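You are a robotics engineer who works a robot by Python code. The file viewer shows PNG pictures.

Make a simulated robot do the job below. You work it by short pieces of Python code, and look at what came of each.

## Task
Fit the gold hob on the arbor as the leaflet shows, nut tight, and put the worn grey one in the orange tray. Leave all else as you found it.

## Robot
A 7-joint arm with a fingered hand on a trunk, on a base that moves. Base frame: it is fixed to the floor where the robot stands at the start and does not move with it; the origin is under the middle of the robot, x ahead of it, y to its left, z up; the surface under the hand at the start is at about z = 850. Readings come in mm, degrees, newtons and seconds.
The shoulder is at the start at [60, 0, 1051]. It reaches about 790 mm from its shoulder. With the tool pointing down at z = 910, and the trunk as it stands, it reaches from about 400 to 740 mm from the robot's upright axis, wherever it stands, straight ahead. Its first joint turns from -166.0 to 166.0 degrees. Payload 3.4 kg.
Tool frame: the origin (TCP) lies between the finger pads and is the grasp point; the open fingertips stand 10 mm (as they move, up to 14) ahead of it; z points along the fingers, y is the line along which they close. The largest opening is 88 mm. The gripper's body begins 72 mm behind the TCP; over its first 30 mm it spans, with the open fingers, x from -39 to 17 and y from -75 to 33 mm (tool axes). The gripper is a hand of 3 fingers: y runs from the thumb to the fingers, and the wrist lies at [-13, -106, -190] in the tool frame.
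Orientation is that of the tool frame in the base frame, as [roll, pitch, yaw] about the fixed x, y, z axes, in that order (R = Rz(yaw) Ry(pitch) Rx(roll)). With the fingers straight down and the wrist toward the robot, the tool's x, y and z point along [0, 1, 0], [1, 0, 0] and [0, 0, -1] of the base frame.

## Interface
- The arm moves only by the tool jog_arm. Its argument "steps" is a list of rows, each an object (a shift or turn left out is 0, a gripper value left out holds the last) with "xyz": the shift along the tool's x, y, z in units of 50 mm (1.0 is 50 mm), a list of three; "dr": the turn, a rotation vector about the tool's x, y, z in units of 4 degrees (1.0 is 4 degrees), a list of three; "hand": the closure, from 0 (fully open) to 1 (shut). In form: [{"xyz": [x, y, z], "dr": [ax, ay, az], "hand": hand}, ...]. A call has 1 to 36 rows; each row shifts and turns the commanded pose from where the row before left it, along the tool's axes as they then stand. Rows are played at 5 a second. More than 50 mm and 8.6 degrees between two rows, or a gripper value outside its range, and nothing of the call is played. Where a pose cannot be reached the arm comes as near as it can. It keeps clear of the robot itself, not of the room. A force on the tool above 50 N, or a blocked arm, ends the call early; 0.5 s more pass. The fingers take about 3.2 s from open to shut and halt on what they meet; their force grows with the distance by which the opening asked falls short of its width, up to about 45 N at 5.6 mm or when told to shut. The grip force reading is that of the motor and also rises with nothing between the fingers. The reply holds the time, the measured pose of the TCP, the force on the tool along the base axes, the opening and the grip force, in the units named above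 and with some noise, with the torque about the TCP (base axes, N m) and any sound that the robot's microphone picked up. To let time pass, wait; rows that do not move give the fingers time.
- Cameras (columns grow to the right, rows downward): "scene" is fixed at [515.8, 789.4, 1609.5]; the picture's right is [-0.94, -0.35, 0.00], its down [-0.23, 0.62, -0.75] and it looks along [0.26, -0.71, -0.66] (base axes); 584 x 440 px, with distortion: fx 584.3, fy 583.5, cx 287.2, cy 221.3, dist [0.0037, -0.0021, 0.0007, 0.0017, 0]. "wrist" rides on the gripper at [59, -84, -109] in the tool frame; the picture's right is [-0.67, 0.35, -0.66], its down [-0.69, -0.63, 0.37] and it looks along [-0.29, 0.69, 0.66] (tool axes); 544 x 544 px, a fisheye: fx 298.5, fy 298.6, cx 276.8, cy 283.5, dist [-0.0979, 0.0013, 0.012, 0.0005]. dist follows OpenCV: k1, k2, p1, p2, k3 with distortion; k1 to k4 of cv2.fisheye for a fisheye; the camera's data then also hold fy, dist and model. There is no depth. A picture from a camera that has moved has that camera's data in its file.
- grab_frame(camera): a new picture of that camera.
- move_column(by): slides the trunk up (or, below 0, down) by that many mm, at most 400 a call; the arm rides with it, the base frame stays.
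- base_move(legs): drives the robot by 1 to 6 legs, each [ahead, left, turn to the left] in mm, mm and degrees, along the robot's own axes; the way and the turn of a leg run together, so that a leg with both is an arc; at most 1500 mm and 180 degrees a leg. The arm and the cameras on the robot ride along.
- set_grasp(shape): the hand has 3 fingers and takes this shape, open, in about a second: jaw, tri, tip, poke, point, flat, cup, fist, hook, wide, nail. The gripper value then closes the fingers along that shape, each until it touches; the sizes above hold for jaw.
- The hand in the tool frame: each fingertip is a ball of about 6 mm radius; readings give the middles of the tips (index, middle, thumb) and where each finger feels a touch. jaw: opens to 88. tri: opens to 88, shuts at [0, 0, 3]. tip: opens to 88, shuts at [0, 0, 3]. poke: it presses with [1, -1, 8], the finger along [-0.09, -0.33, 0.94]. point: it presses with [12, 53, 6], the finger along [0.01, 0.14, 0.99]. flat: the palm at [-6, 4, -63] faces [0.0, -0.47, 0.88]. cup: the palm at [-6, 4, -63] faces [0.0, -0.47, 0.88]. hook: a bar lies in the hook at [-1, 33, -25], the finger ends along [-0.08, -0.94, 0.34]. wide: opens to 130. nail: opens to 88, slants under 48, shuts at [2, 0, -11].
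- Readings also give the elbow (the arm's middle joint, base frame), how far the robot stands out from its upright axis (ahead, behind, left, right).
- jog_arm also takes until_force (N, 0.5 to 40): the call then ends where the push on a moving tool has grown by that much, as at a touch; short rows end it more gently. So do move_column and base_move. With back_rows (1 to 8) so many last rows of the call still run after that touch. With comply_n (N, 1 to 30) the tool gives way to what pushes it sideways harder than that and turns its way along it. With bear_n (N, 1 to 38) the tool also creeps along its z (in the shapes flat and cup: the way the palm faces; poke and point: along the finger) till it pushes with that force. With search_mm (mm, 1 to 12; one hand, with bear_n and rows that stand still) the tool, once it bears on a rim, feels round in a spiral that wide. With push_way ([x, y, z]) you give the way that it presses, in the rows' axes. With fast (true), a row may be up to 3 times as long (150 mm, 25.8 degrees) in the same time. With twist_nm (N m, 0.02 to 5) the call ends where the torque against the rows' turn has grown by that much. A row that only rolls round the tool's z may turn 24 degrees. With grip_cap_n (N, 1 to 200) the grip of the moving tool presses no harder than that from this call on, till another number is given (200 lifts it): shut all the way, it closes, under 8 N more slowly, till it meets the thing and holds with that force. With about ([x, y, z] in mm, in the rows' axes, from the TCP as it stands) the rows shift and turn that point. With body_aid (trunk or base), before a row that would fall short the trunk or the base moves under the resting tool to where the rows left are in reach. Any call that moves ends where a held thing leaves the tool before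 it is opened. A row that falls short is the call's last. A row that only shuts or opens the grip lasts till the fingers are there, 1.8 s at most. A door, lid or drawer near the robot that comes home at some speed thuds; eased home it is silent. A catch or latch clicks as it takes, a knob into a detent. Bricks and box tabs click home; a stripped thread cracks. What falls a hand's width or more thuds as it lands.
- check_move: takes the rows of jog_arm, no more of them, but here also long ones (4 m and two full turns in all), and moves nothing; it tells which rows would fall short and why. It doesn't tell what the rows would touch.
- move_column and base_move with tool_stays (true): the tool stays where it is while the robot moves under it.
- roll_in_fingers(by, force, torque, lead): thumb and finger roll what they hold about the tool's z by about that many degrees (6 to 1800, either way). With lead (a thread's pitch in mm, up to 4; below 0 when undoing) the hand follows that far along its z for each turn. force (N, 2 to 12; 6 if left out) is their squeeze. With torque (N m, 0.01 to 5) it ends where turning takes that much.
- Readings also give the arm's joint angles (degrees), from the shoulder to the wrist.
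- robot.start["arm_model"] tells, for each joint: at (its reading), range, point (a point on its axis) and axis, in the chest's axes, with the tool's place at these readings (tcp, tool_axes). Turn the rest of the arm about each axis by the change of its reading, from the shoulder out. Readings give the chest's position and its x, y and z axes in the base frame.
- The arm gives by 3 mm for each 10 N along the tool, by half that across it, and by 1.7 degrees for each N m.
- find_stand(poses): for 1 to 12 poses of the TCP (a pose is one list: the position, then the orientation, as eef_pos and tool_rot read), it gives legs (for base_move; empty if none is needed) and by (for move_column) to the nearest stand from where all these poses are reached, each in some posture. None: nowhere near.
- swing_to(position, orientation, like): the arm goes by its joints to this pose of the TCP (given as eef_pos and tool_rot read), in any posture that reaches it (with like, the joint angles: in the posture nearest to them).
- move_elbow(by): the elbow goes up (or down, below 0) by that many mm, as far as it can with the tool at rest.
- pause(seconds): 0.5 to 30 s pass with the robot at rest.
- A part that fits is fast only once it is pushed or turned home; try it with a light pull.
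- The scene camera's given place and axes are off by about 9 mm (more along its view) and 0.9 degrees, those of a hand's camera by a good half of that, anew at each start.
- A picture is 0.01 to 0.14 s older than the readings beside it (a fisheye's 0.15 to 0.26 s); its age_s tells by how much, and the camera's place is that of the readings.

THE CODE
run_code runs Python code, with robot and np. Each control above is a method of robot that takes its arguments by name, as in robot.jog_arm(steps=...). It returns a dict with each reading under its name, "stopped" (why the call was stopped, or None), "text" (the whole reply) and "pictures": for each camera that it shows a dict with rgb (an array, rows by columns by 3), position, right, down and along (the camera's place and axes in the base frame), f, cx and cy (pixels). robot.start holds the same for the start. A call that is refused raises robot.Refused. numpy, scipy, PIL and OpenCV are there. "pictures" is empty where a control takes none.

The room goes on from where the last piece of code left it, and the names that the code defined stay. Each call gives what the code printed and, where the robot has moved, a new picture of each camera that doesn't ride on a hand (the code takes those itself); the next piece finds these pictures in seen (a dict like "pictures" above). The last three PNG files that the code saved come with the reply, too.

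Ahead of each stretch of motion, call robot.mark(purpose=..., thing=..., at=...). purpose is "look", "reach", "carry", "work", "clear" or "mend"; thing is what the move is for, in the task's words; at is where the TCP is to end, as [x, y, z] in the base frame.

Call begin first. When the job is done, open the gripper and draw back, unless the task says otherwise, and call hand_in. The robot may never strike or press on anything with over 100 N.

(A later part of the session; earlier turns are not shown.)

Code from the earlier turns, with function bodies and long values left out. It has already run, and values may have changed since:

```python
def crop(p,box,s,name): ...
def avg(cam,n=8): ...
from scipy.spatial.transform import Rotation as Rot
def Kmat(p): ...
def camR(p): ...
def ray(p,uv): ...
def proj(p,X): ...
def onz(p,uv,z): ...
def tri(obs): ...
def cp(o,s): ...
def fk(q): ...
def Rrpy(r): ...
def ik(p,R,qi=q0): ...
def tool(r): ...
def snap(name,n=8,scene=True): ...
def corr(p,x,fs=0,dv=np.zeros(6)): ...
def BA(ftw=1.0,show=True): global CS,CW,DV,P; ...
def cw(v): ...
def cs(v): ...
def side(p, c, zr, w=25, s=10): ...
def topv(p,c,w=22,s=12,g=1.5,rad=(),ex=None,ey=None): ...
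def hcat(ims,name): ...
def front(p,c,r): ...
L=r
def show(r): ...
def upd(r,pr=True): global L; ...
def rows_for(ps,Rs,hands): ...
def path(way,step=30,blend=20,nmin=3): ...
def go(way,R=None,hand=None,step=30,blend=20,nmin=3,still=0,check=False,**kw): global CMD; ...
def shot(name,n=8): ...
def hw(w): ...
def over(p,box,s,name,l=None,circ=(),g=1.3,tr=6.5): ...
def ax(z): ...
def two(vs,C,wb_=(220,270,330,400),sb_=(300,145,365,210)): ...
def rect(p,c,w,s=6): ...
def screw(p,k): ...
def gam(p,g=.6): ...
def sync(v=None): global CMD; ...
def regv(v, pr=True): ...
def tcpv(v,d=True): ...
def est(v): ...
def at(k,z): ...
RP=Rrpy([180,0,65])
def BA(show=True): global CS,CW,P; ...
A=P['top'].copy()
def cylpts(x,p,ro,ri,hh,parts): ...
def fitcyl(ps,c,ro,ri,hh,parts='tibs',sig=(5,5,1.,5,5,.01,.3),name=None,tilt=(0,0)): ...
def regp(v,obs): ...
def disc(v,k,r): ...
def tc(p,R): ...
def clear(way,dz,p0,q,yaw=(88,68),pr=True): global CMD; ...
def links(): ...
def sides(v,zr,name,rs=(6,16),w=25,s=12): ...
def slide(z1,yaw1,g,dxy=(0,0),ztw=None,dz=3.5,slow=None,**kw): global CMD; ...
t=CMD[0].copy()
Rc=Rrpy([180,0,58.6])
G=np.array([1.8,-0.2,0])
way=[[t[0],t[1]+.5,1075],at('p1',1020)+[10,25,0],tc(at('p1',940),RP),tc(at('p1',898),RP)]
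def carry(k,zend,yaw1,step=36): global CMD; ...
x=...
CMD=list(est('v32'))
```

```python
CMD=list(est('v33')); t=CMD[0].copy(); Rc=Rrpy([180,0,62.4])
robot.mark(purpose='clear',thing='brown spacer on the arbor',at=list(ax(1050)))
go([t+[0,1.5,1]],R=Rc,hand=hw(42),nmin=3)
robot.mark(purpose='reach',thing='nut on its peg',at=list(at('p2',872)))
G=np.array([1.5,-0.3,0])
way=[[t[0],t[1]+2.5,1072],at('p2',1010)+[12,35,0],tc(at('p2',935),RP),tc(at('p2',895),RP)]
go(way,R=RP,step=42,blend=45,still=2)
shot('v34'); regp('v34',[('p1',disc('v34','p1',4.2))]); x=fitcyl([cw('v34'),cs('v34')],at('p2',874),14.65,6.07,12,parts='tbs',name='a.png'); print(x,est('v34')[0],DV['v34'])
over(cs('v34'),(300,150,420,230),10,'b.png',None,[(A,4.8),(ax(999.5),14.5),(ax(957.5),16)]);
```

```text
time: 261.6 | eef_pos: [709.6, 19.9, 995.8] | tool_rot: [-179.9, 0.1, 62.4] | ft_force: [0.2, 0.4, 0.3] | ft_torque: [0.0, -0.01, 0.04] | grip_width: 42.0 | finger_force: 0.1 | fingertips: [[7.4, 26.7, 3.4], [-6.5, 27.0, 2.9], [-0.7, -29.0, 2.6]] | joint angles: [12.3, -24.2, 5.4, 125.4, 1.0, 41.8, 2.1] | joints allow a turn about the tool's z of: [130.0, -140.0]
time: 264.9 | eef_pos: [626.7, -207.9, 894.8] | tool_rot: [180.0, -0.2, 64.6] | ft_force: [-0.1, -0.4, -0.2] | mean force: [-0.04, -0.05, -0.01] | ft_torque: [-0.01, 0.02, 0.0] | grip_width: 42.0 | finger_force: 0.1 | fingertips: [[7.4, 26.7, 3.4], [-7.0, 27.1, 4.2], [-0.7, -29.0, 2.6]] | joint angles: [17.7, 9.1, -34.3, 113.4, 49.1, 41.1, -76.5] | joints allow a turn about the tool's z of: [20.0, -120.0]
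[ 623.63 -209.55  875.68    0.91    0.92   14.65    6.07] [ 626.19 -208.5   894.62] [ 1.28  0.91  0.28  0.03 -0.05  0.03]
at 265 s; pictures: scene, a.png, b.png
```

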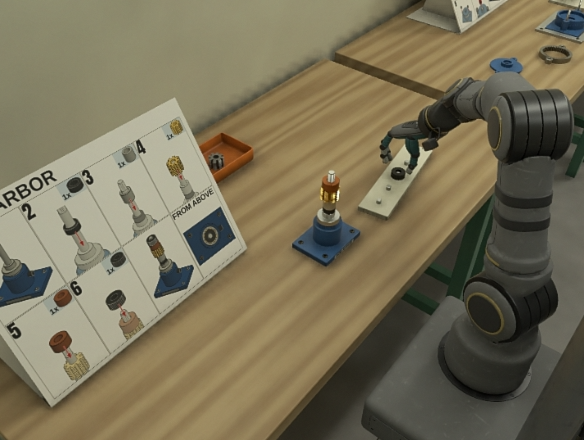

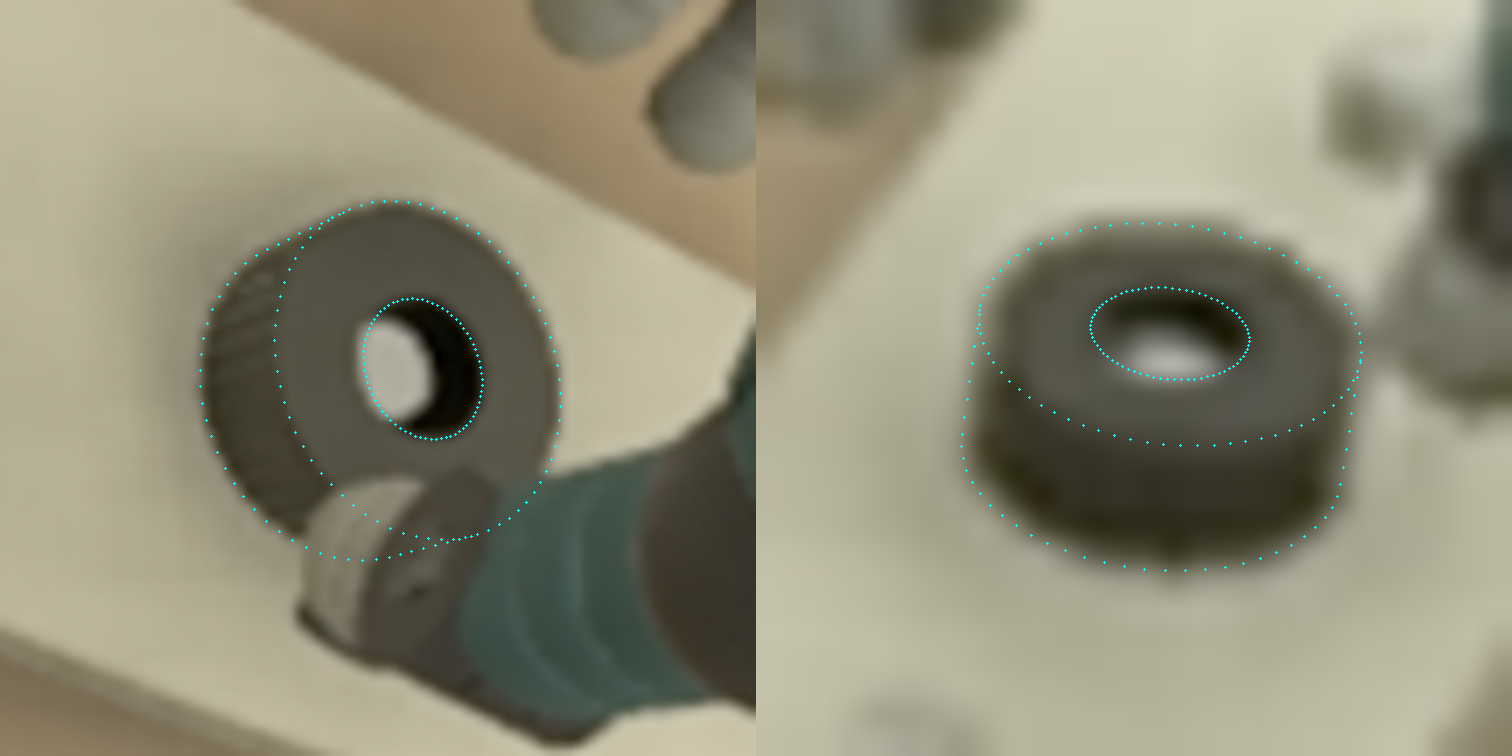

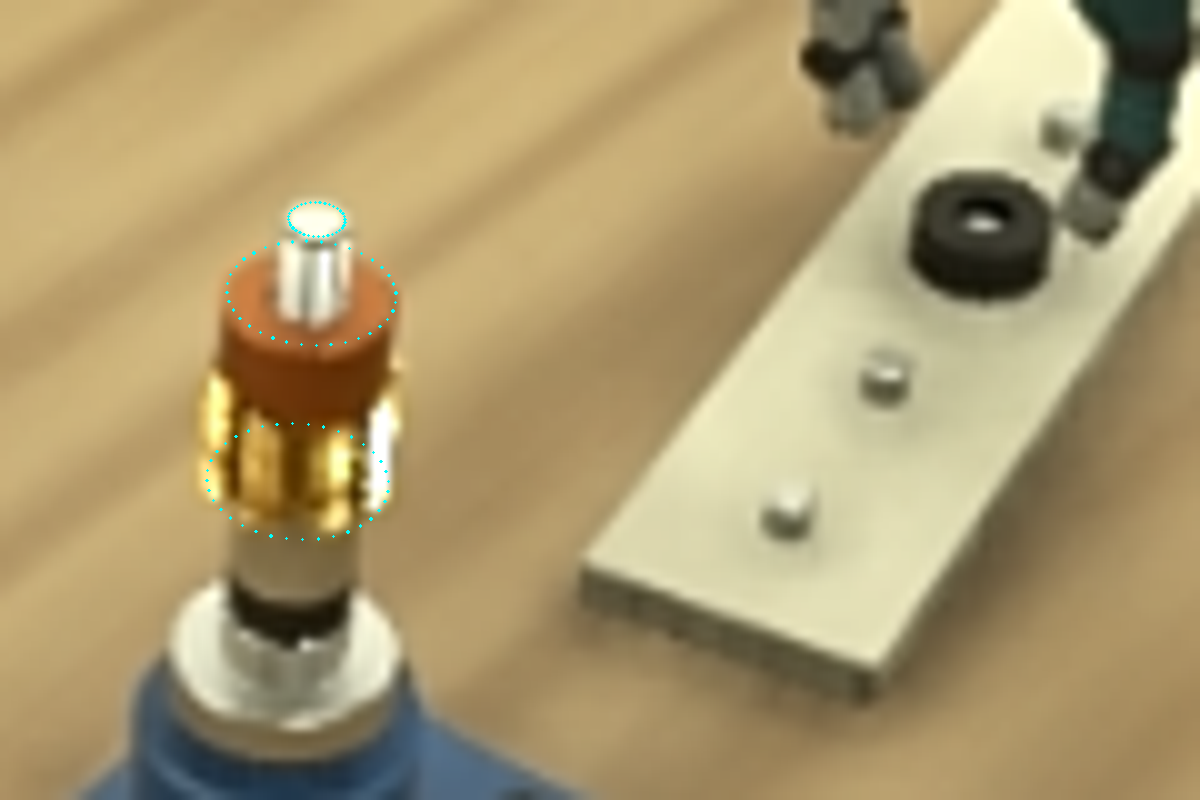

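```python
DV.pop('v34'); x=fitcyl([cw('v34'),cs('v34')],at('p2',874.5),14.65,6.07,12,parts='tbs',sig=(5,5,.5,1,1,.01,.3)); CMD=list(est('v34')); print(x,CMD[0],tcpv('v34')[0])
go([tc([x[0],x[1],884],RP),tc([x[0],x[1],872.3],RP)],R=RP,step=7,blend=5)
go([CMD[0]],hand=1,nmin=3,grip_cap_n=20)
shot('v35'); p=est('v35')[0]; x=fitcyl([cw('v35'),cs('v35')],[x[0],x[1],874.5],14.65,6.07,12,parts='tbs',name='a.png'); print(x,p)
```

```text
[ 622.79 -211.15  874.33    0.43    0.51   14.65    6.07] [ 625.27 -209.14  894.44] [ 624.5  -209.81  894.24]
time: 266.3 | eef_pos: [623.6, -212.5, 872.5] | tool_rot: [-179.8, 0.0, 65.2] | ft_force: [-0.5, 0.5, 0.8] | ft_torque: [-0.02, 0.0, 0.01] | grip_width: 42.0 | finger_force: 0.0 | fingertips: [[7.4, 26.7, 3.4], [-6.6, 26.7, 3.1], [-0.7, -29.0, 2.6]] | touch: [-, [-11.2, 27.5, 10.2], -] | joint angles: [19.6, 12.2, -33.3, 114.2, 54.0, 40.0, -82.5] | joints allow a turn about the tool's z of: [20.0, -140.0]
time: 268.1 | eef_pos: [623.7, -212.9, 872.5] | tool_rot: [-179.9, 0.0, 65.2] | ft_force: [-0.3, -0.9, -0.1] | mean force: [-0.04, 0.02, 0.33] | ft_torque: [0.02, -0.01, -0.04] | grip_width: 20.8 | finger_force: 13.7 | fingertips: [[8.3, 17.2, 2.5], [-6.9, 14.8, 3.3], [-0.2, -18.5, 2.3]] | touch: [[7.6, 14.1, 3.5], [-3.7, 11.3, 3.3], [0.9, -16.0, 2.0]] | joint angles: [19.6, 12.3, -33.3, 114.2, 54.1, 40.0, -82.6] | joints allow a turn about the tool's z of: [20.0, -140.0]
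[ 623.52 -209.29  875.4    -0.19    1.46   14.65    6.07] [ 622.29 -212.86  872.28]
at 268 s; pictures: scene, a.png
```

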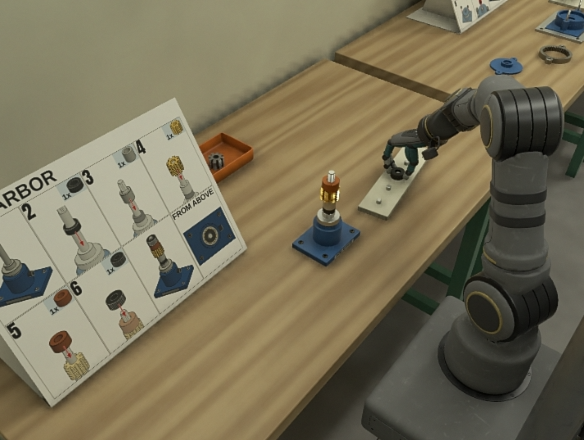

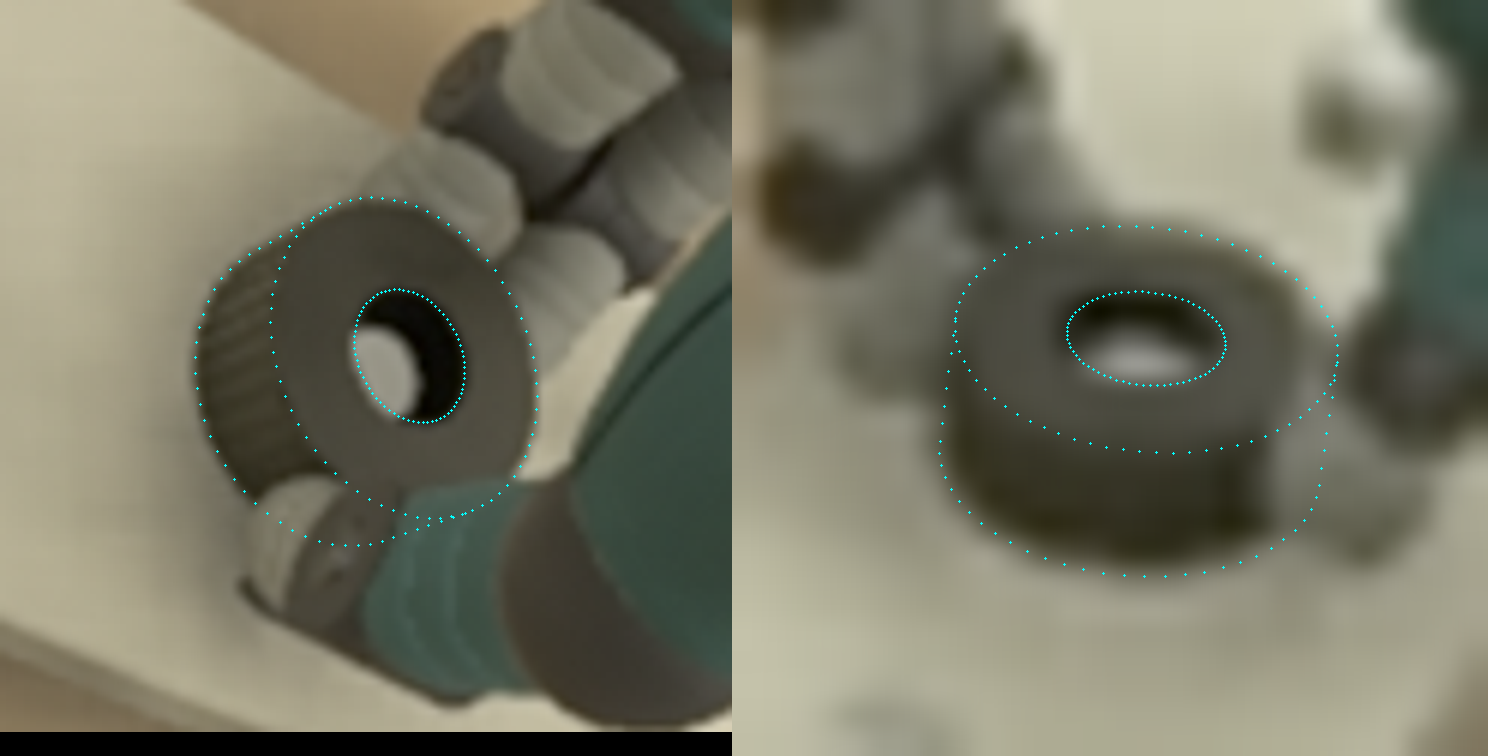

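```python
G=np.array([2.6,-0.7,0]); CMD=list(est('v35'))
robot.mark(purpose='carry',thing='nut onto the arbor',at=list(ax(1015.5)))
carry('p2',1031,110,step=34)
shot('v36',12); regv('v36'); p=est('v36')[0]
x=fitcyl([cw('v36'),cs('v36')],p+CMD[1]@G+[0,0,3],14.65,6.07,12,name='b.png'); print(x,p,A)
sides('v36',(975,1062),'a.png',rs=(6,14.6))
```

```text
time: 272.2 | eef_pos: [710.4, 19.3, 1030.3] | tool_rot: [-179.8, -0.2, 110.2] | ft_force: [0.4, 0.3, -0.3] | mean force: [0.34, 0.06, -1.07] | ft_torque: [-0.01, 0.01, 0.01] | grip_width: 19.5 | finger_force: 13.6 | fingertips: [[7.8, 17.2, 4.4], [-7.0, 13.6, 3.0], [0.7, -17.8, 2.7]] | touch: [[7.3, 13.2, 3.8], [-3.7, 11.9, 3.7], [2.2, -14.6, 2.3]] | joint angles: [-0.4, -13.9, -17.8, 109.7, 28.8, 64.6, -64.5] | joints allow a turn about the tool's z of: [160.0, -80.0]
v36 ['h1', 'h2', 'h3', 'h4'] [-0.72 -0.84 -0.37 -0.03  0.03 -0.  ] tcp [ 709.68   18.46 1029.93]
[ 708.82   23.55 1033.92   -1.51    0.39   14.65    6.26] [ 710.13   19.18 1030.94] [ 708.49   20.56 1015.24]
at 272 s; pictures: scene, b.png, a.png
```

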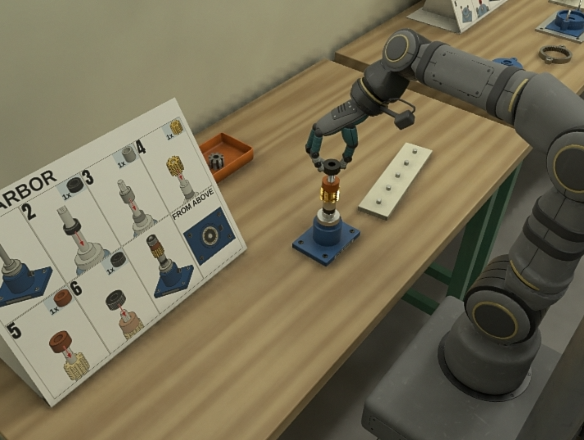

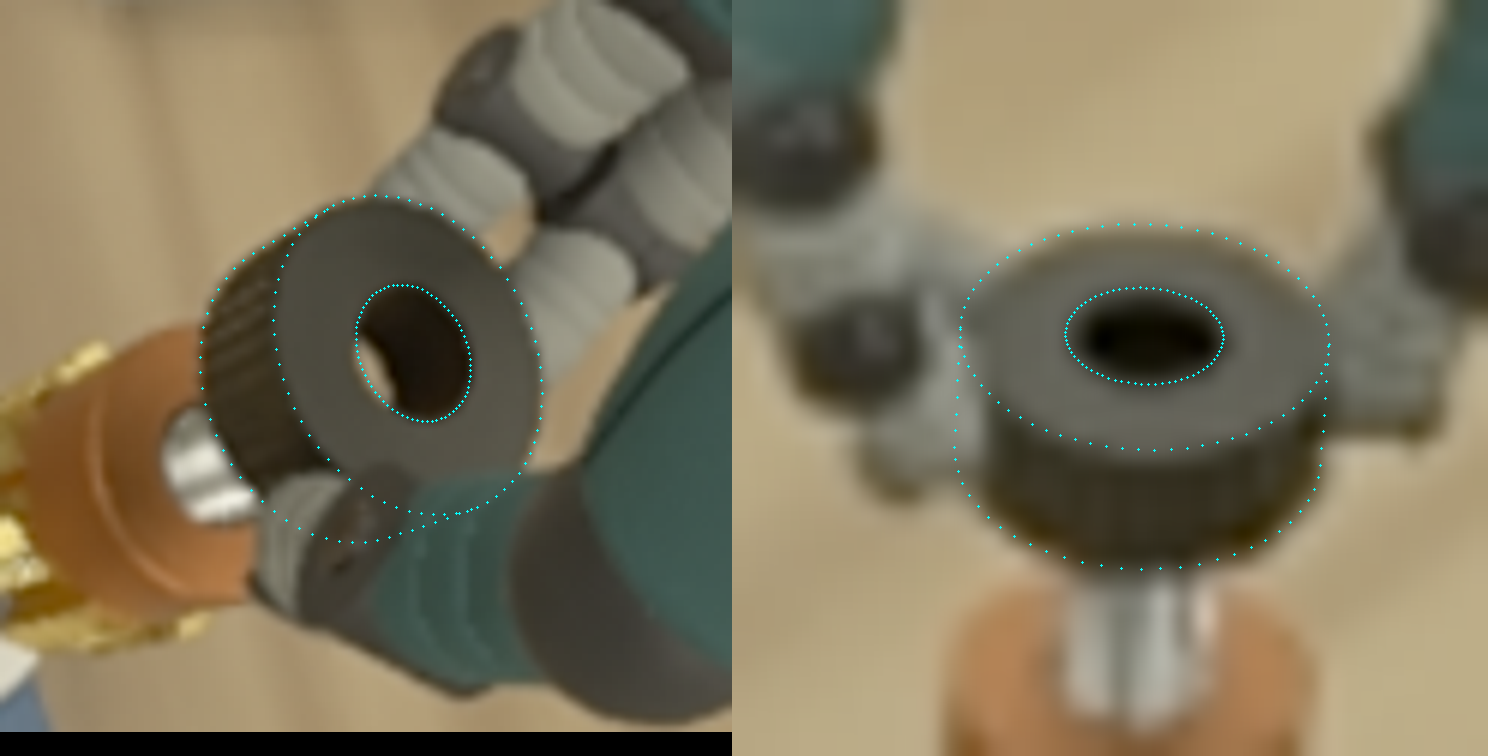

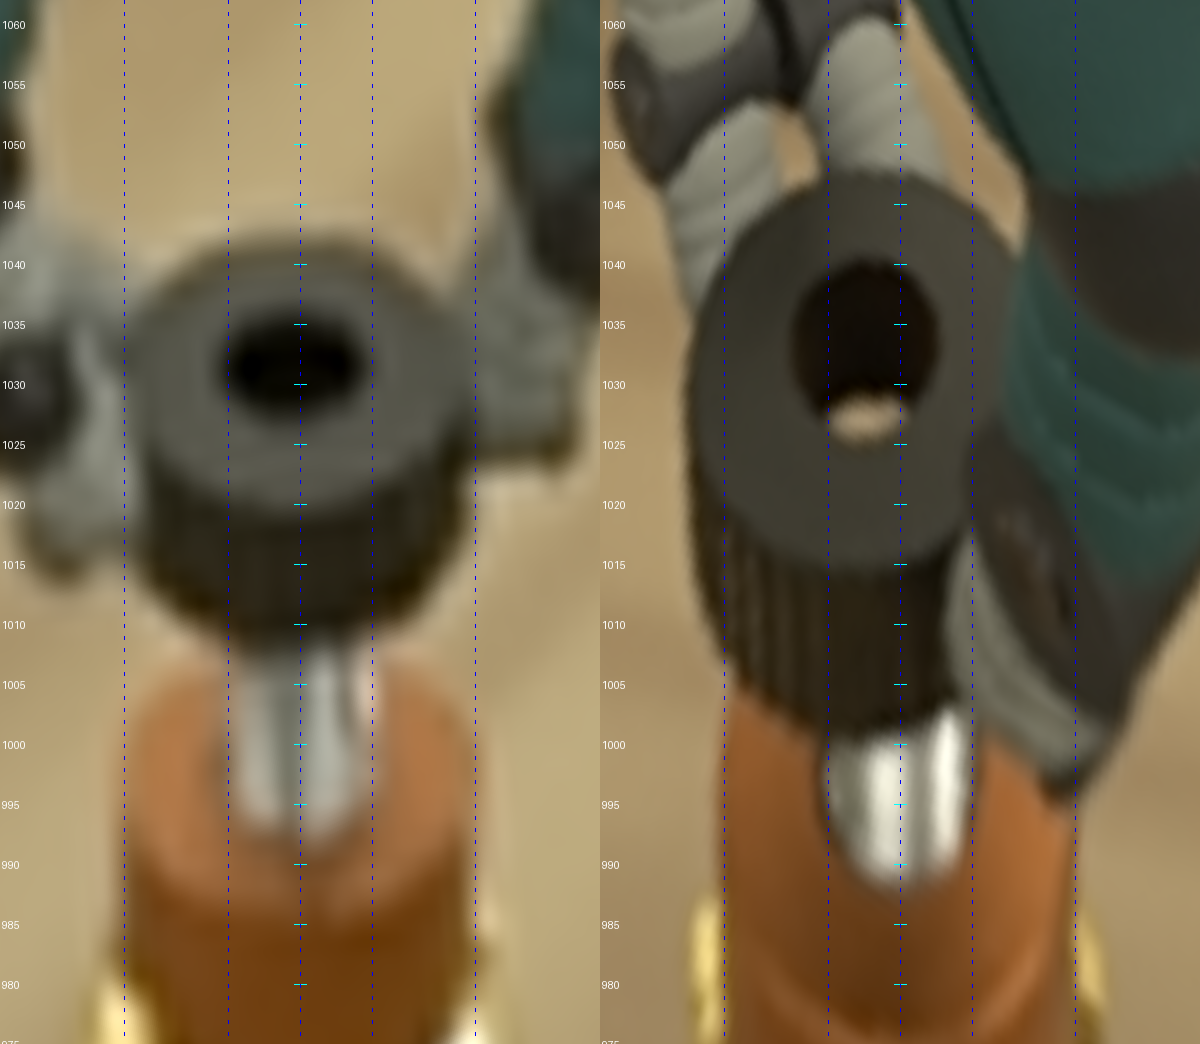

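```python
CMD=list(est('v36'))
go([CMD[0]+[-0.35,-2.7,-4.5]],R=Rrpy([180,0,110]),nmin=3,still=2)
shot('v37',12); regv('v37'); p=est('v37')[0]
x=fitcyl([cw('v37'),cs('v37')],ax(p[2]+3),14.65,6.07,12); print(x,p,A)
sides('v37',(975,1062),'a.png',rs=(6,14.6))
```

```text
time: 273.3 | eef_pos: [708.9, 17.0, 1026.1] | tool_rot: [-179.8, -0.2, 110.2] | ft_force: [-0.6, 0.7, -0.7] | mean force: [0.32, 0.02, -0.43] | ft_torque: [0.02, 0.01, 0.0] | grip_width: 19.7 | finger_force: 13.9 | fingertips: [[6.7, 17.7, 3.5], [-7.0, 13.6, 3.0], [0.7, -17.8, 2.7]] | touch: [[5.9, 13.6, 3.8], [-4.3, 11.5, 4.2], [2.4, -13.9, 3.1]] | joint angles: [-0.3, -13.6, -18.2, 110.2, 29.1, 64.2, -65.4] | joints allow a turn about the tool's z of: [160.0, -80.0]
v37 ['h1', 'h2', 'h3', 'h4'] [-0.03  0.92  0.18  0.02 -0.    0.03] tcp [ 708.87   17.92 1026.28]
[ 708.47   21.   1029.81   -1.48    1.38   14.65    6.17] [ 709.59   16.78 1026.34] [ 708.49   20.56 1015.24]
at 273 s; pictures: scene, a.png
```

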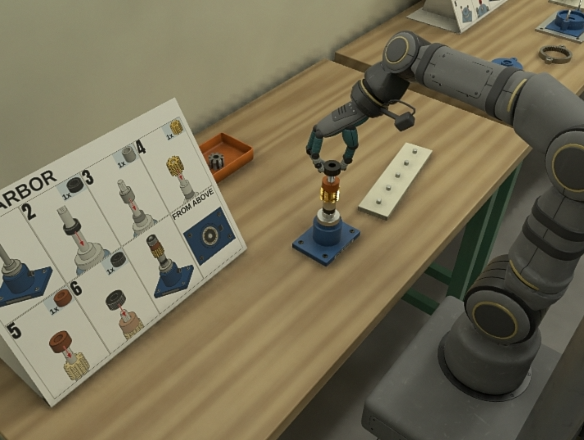

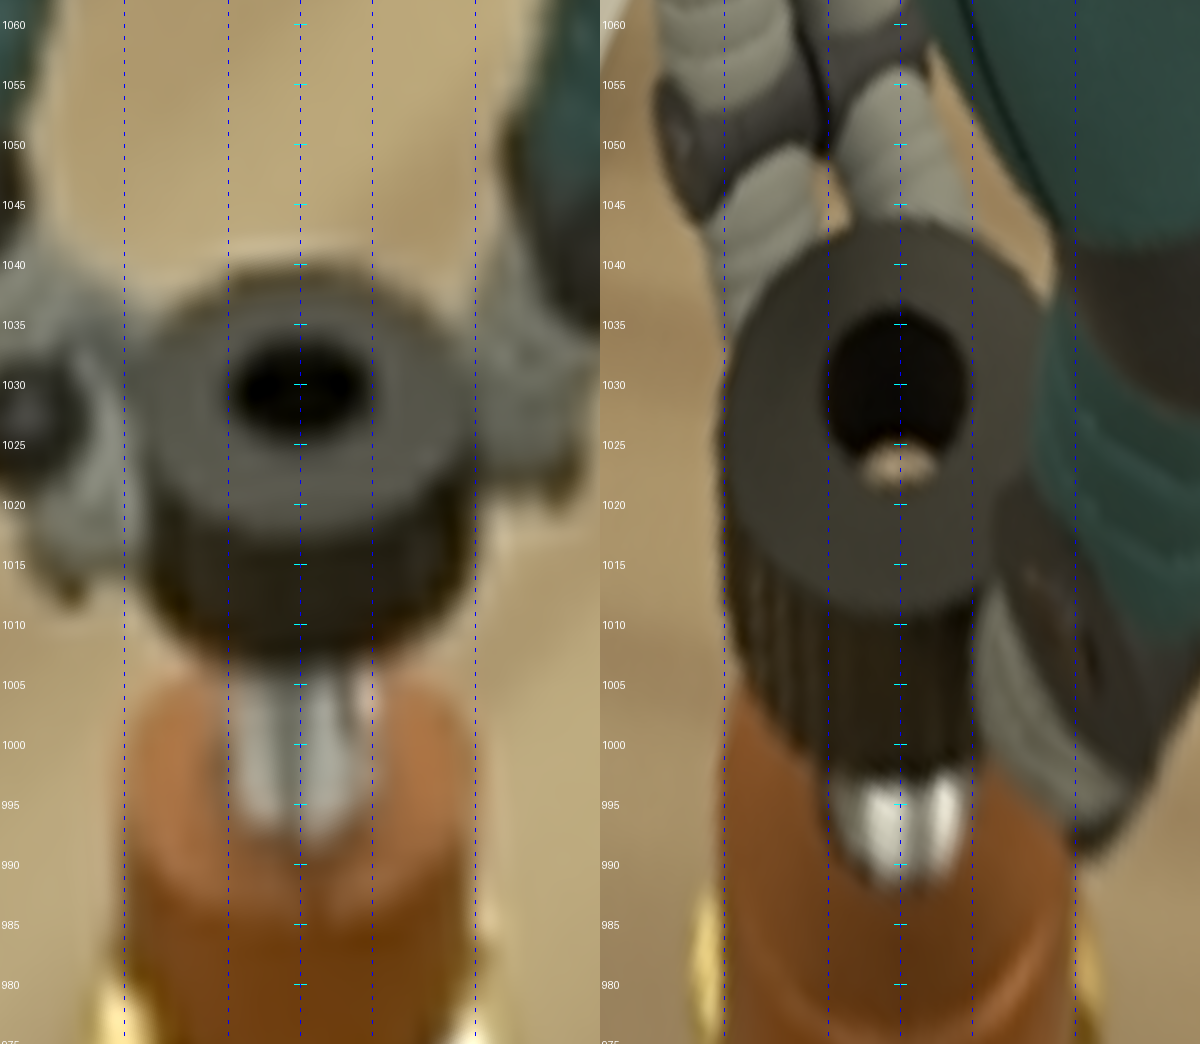

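```python
CMD=[est('v37')[0],Rrpy([180,0,110])]; gN=np.array([4.2,0.2,0])
slide(1012.5,85,gN,dxy=(0.1,-0.2),ztw=1021,dz=1.2,until_force=4)
shot('v38'); regv('v38'); print(est('v38')[0])
hcat([side(gam(cw(v)),front(cw(v),A,14.5),(975,1055),w=19) for v in ('v13','v38')]+[side(gam(cs(v)),front(cs(v),A,14.5),(975,1055),w=19) for v in ('v13','v38')],'b.png')
```

```text
10 rows
time: 276.1 | eef_pos: [708.3, 16.5, 1014.1] | tool_rot: [179.6, 0.2, 87.5] | ft_force: [0.9, 0.6, 0.9] | ft_torque: [0.0, -0.03, 0.02] | grip_width: 19.5 | finger_force: 19.6 | fingertips: [[7.1, 16.9, 2.9], [-6.8, 13.9, 2.7], [0.2, -17.8, 1.3]] | touch: [[6.2, 13.2, 3.4], [-4.8, 12.0, 5.8], [0.8, -13.3, 1.7]] | joint angles: [5.4, -21.1, -8.4, 119.4, 19.2, 49.8, -38.4] | joints allow a turn about the tool's z of: [140.0, -110.0] | stopped in row 10: the force on the tool changed by as much as was asked; the commanded pose now lies on the row's line, as far along as the tool got
v38 ['h1', 'h2', 'h3', 'h4'] [-1.25 -1.33  0.13 -0.03  0.03 -0.06] tcp [ 707.05   15.17 1014.23]
[ 708.22   16.55 1014.54]
at 276 s; pictures: scene, b.png
```

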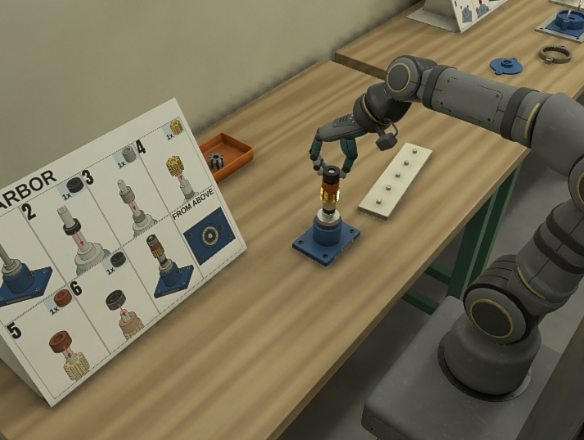

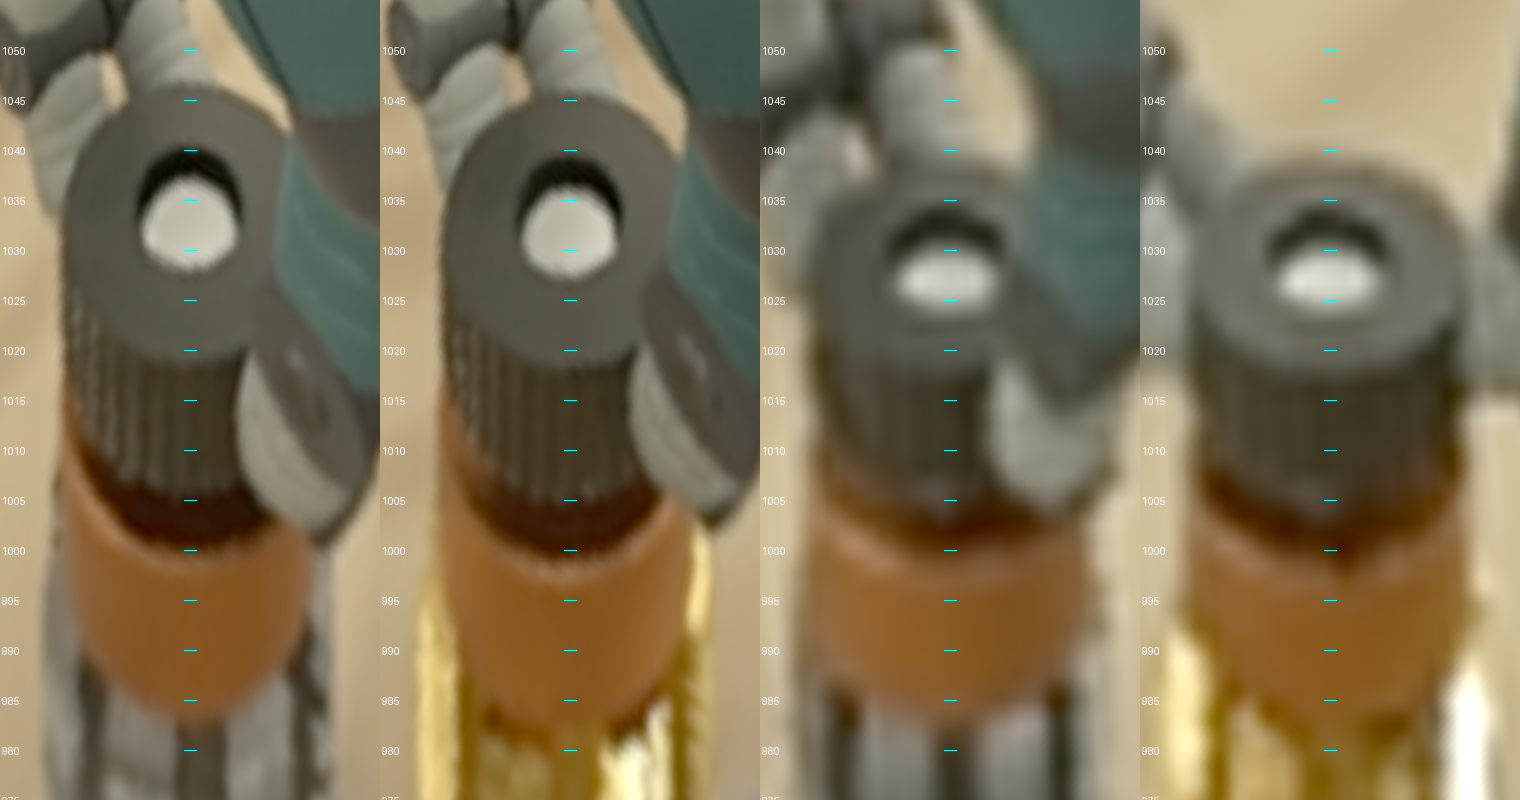

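```python
robot.mark(purpose='work',thing='nut: screw it down tight',at=list(ax(1008.5)))
rows=[{'dr':[0,0,a/4]} for a in [4]+[8]*12+[4]]
print(robot.check_move(steps=rows)['text'])
upd(robot.jog_arm(steps=rows+[{'xyz':[0,0,0]}]*2,about=[3.8,0.2,0],bear_n=3,twist_nm=0.25))
shot('v39'); regv('v39'); p,R=est('v39'); print(p,R.T@(A-p))
def cmpz(vs): hcat([side(gam(cw(v)),front(cw(v),A,14.5),(975,1055),w=19) for v in vs]+[side(gam(cs(v)),front(cs(v),A,14.5),(975,1055),w=19) for v in vs[-1:]],'b.png')
cmpz(['v38','v39'])
```

```text
every row is in reach
fingertips at the last pose, as now bent (base frame): [[710.0, -2.0, 1012.0], [697.0, 5.0, 1012.0], [714.0, 34.0, 1013.0]]
time: 279.6 | eef_pos: [704.4, 22.6, 1013.6] | tool_rot: [179.8, -0.4, -17.2] | ft_force: [-2.1, 0.8, 2.4] | mean force: [-2.34, 0.03, 2.6] | ft_torque: [0.04, 0.02, 0.06] | grip_width: 20.2 | finger_force: 19.7 | fingertips: [[7.9, 17.2, 2.9], [-6.8, 13.9, 2.7], [0.2, -17.8, 1.3]] | touch: [[7.2, 14.2, 3.4], [-5.1, 12.3, 4.7], [0.8, -14.6, 2.7]] | joint angles: [59.3, -10.1, 67.0, 103.4, -27.9, 85.0, 99.5] | joints allow a turn about the tool's z of: [40.0, -220.0]
v39 ['h1', 'h2', 'h4'] [-0.03  0.48 -0.04  0.02  0.    0.01] tcp [ 704.37   23.08 1013.56]
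[ 704.65   22.37 1013.63] [ 4.21  0.6  -1.58]
at 280 s; pictures: scene, b.png
```

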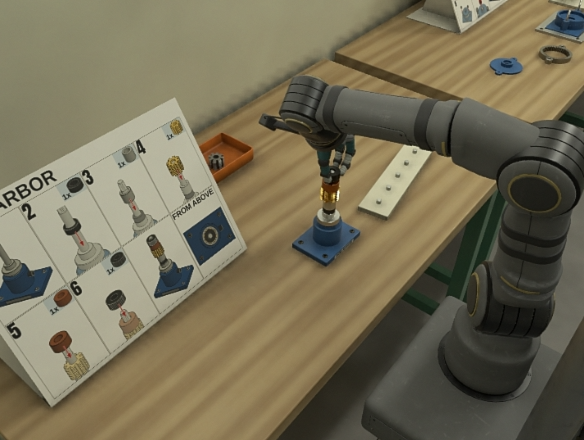

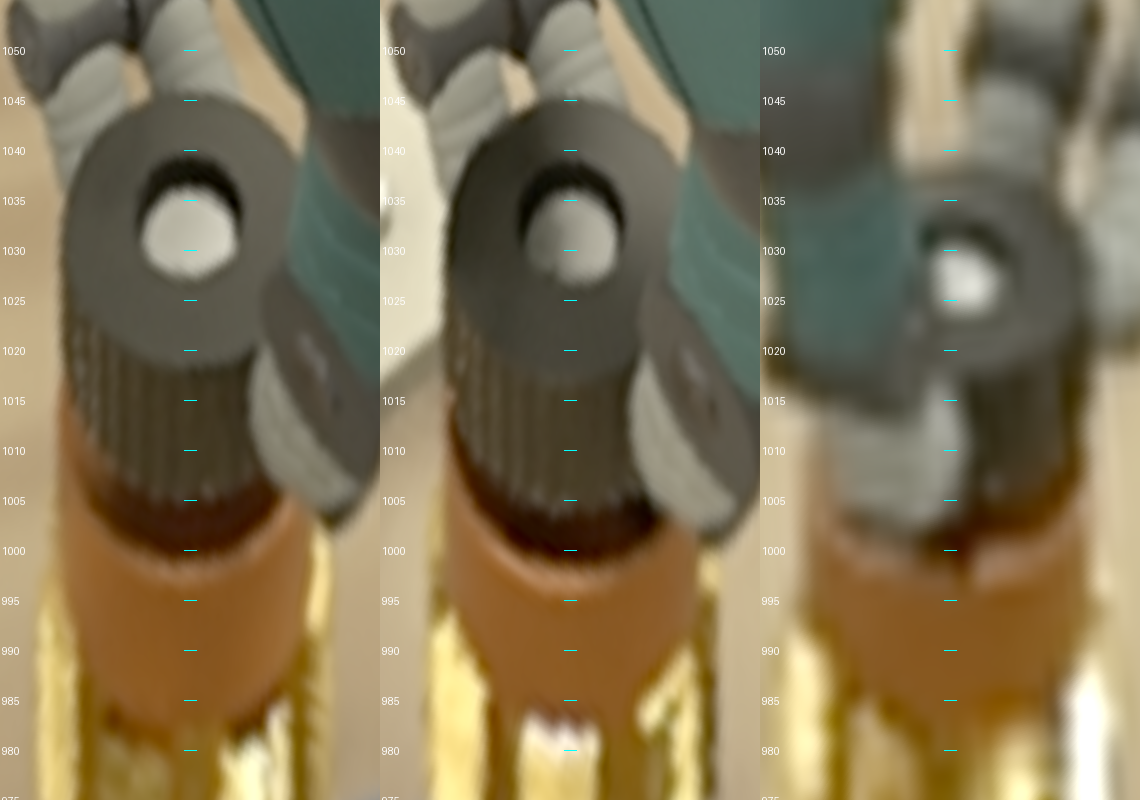

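```python
G=np.array([1.6,-0.2,0]); NV=[40]
def yaw(): return L['tool_rot'][2]
def prof(tot,mx):
    n=int(np.ceil(abs(tot)/mx))+2; w=np.ones(n); w[[0,-1]]=.33; w[[1,-2]]=.7; return tot*w/w.sum()
def look():
    v='v%d'%NV[0]; NV[0]+=1; shot(v,6); regv(v,False); return v
def back(v,ztop,y1=160):
    global CMD
    CMD=list(est(v)); R=Rrpy([180,0,yaw()])
    rows=[{'hand':hw(42)}]+rows_for([tc(ax(ztop-3.0),R)],[R],[None])+[{'dr':[0,0,float(a/4)]} for a in prof(yaw()-y1,17)]
    r=upd(robot.jog_arm(steps=rows),False); assert not r['stopped'],r['text']
    return look()
def grip(v,ztop,cap=20):
    global CMD
    CMD=list(est(v)); R=Rrpy([180,0,yaw()]); print('off',CMD[0]-tc(ax(ztop-3.0),R))
    rows=rows_for([tc(ax(ztop-3.0),R)],[R],[None])+[{'hand':1}]
    upd(robot.jog_arm(steps=rows,grip_cap_n=cap))
def turn(a=180,tw=.25,mx=13,bear=2):
    rows=[{'dr':[0,0,float(b/4)]} for b in prof(a,mx)]
    kw={'bear_n':bear} if bear else {}
    upd(robot.jog_arm(steps=rows,about=[float(g) for g in G],twist_nm=tw,**kw)); return look()
zt=1017.8
va=back('v39',zt); grip(va,zt); vb=turn(); cmpz(['v39',va,vb])
```

```text
off [-1.43 -1.09 -1.16]
time: 286.4 | eef_pos: [708.8, 21.6, 1014.8] | tool_rot: [179.9, -0.3, 160.0] | ft_force: [-0.4, -0.2, -0.4] | ft_torque: [0.01, -0.01, -0.02] | grip_width: 21.4 | finger_force: 16.8 | fingertips: [[8.2, 16.3, 3.2], [-8.3, 15.4, 3.2], [0.6, -19.0, 1.8]] | touch: [[7.0, 13.1, 3.2], [-5.6, 13.2, 4.2], [-0.2, -16.5, 1.5]] | joint angles: [-5.1, 7.1, -27.9, 92.0, 37.6, 96.2, -112.1] | joints allow a turn about the tool's z of: [210.0, -40.0]
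time: 290.2 | eef_pos: [707.6, 21.2, 1013.5] | tool_rot: [180.0, -0.6, -19.8] | ft_force: [2.3, -0.8, 3.2] | ft_torque: [-0.03, -0.05, 0.0] | grip_width: 20.1 | finger_force: 19.9 | fingertips: [[9.1, 15.5, 3.1], [-7.7, 15.3, 3.4], [0.9, -17.6, 2.1]] | touch: [[8.5, 13.8, 2.7], [-4.8, 13.0, 4.7], [1.1, -14.5, 2.4]] | joint angles: [49.3, -4.6, 60.4, 102.0, -32.2, 88.7, 105.4] | joints allow a turn about the tool's z of: [40.0, -220.0]
at 290 s; pictures: scene, b.png
```

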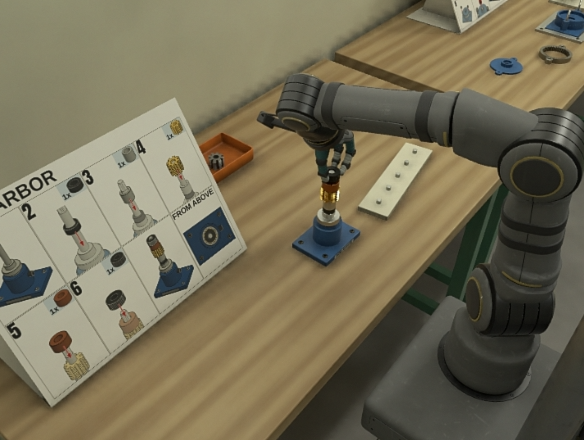

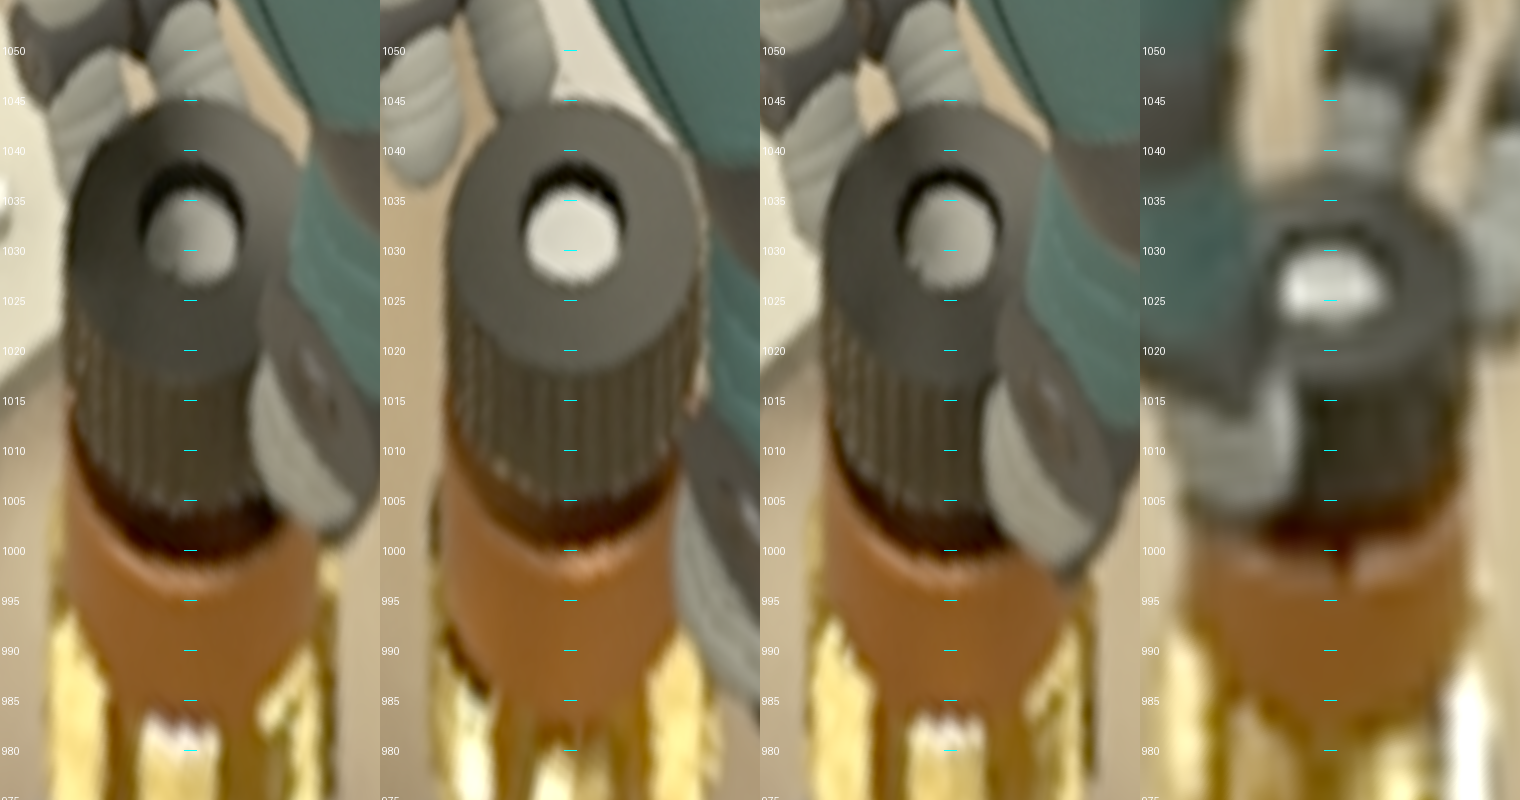

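```python
zt=1016.8; vs=[vb]
for i in range(3):
    va=back(vb,zt); grip(va,zt); vb=turn(); vs.append(vb); zt-=.85
    if L['stopped']: break
cmpz(vs)
```

```text
off [-4.56  1.12 -0.84]
time: 297.0 | eef_pos: [710.9, 20.5, 1013.4] | tool_rot: [-179.6, -0.2, 160.1] | ft_force: [1.9, -0.3, -0.6] | ft_torque: [0.03, 0.0, 0.0] | grip_width: 22.8 | finger_force: 14.5 | fingertips: [[7.0, 17.7, 3.7], [-8.3, 14.6, 1.3], [-1.0, -19.2, 2.6]] | touch: [[6.7, 14.3, 2.8], [-4.7, 11.7, 3.4], [1.3, -14.7, 2.0]] | joint angles: [-9.0, 7.6, -32.1, 91.9, 37.8, 96.0, -112.6] | joints allow a turn about the tool's z of: [220.0, -40.0]
time: 300.8 | eef_pos: [705.8, 20.6, 1011.6] | tool_rot: [179.6, -0.5, -19.9] | ft_force: [-1.4, 0.8, 2.9] | ft_torque: [-0.03, 0.02, 0.03] | grip_width: 20.1 | finger_force: 19.9 | fingertips: [[8.4, 17.1, 3.0], [-8.4, 15.0, 3.3], [-1.2, -17.8, 1.9]] | touch: [[6.2, 13.6, 2.9], [-6.6, 12.9, 3.1], [-1.1, -13.7, 1.7]] | joint angles: [41.8, -3.2, 54.1, 102.1, -33.7, 89.4, 107.0] | joints allow a turn about the tool's z of: [40.0, -220.0]
off [-3.    0.58 -0.75]
time: 307.3 | eef_pos: [710.4, 20.9, 1013.6] | tool_rot: [179.9, 0.2, 160.0] | ft_force: [1.5, 0.8, 0.3] | ft_torque: [0.0, -0.04, -0.02] | grip_width: 18.8 | finger_force: 19.7 | fingertips: [[8.7, 14.6, 2.6], [-6.7, 15.4, 2.6], [-0.6, -18.8, 2.4]] | touch: [[6.3, 13.2, 2.3], [-5.4, 12.1, 4.8], [0.2, -14.8, 1.9]] | joint angles: [-11.1, 7.4, -34.5, 92.5, 38.5, 96.0, -113.2] | joints allow a turn about the tool's z of: [220.0, -40.0]
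time: 311.1 | eef_pos: [706.9, 20.0, 1011.6] | tool_rot: [179.8, -0.2, -19.9] | ft_force: [0.0, -2.5, 2.2] | ft_torque: [0.0, 0.01, 0.05] | grip_width: 19.1 | finger_force: 19.7 | fingertips: [[8.4, 15.5, 3.9], [-8.2, 15.1, 3.5], [1.1, -18.3, 1.7]] | touch: [[6.5, 12.5, 2.8], [-5.6, 12.2, 3.3], [0.3, -14.8, 1.7]] | joint angles: [38.6, -2.8, 51.0, 102.0, -33.8, 89.7, 106.9] | joints allow a turn about the tool's z of: [40.0, -220.0]
off [-3.53  0.98 -1.15]
time: 317.2 | eef_pos: [709.9, 20.0, 1011.9] | tool_rot: [-179.9, -0.2, 160.3] | ft_force: [-0.1, 1.2, 0.9] | ft_torque: [-0.01, -0.01, -0.01] | grip_width: 20.4 | finger_force: 13.9 | fingertips: [[8.0, 16.0, 3.7], [-6.8, 14.4, 2.8], [-0.4, -19.5, 1.5]] | touch: [[6.1, 12.9, 4.4], [-4.5, 12.3, 3.9], [-0.2, -14.6, 2.1]] | joint angles: [-15.0, 8.4, -38.9, 92.0, 39.0, 96.8, -113.5] | joints allow a turn about the tool's z of: [220.0, -40.0]
time: 321.1 | eef_pos: [706.6, 22.1, 1011.3] | tool_rot: [179.9, 0.3, -19.9] | ft_force: [-0.2, -0.4, 2.2] | ft_torque: [-0.02, 0.0, 0.06] | grip_width: 19.0 | finger_force: 19.7 | fingertips: [[8.0, 16.0, 3.7], [-9.2, 14.6, 2.6], [0.9, -17.9, 2.0]] | touch: [[6.9, 14.6, 3.9], [-6.2, 12.0, 2.9], [0.5, -14.4, 2.0]] | joint angles: [31.8, -2.0, 44.7, 101.7, -34.4, 90.4, 107.2] | joints allow a turn about the tool's z of: [40.0, -220.0]
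at 321 s; pictures: scene, b.png
```

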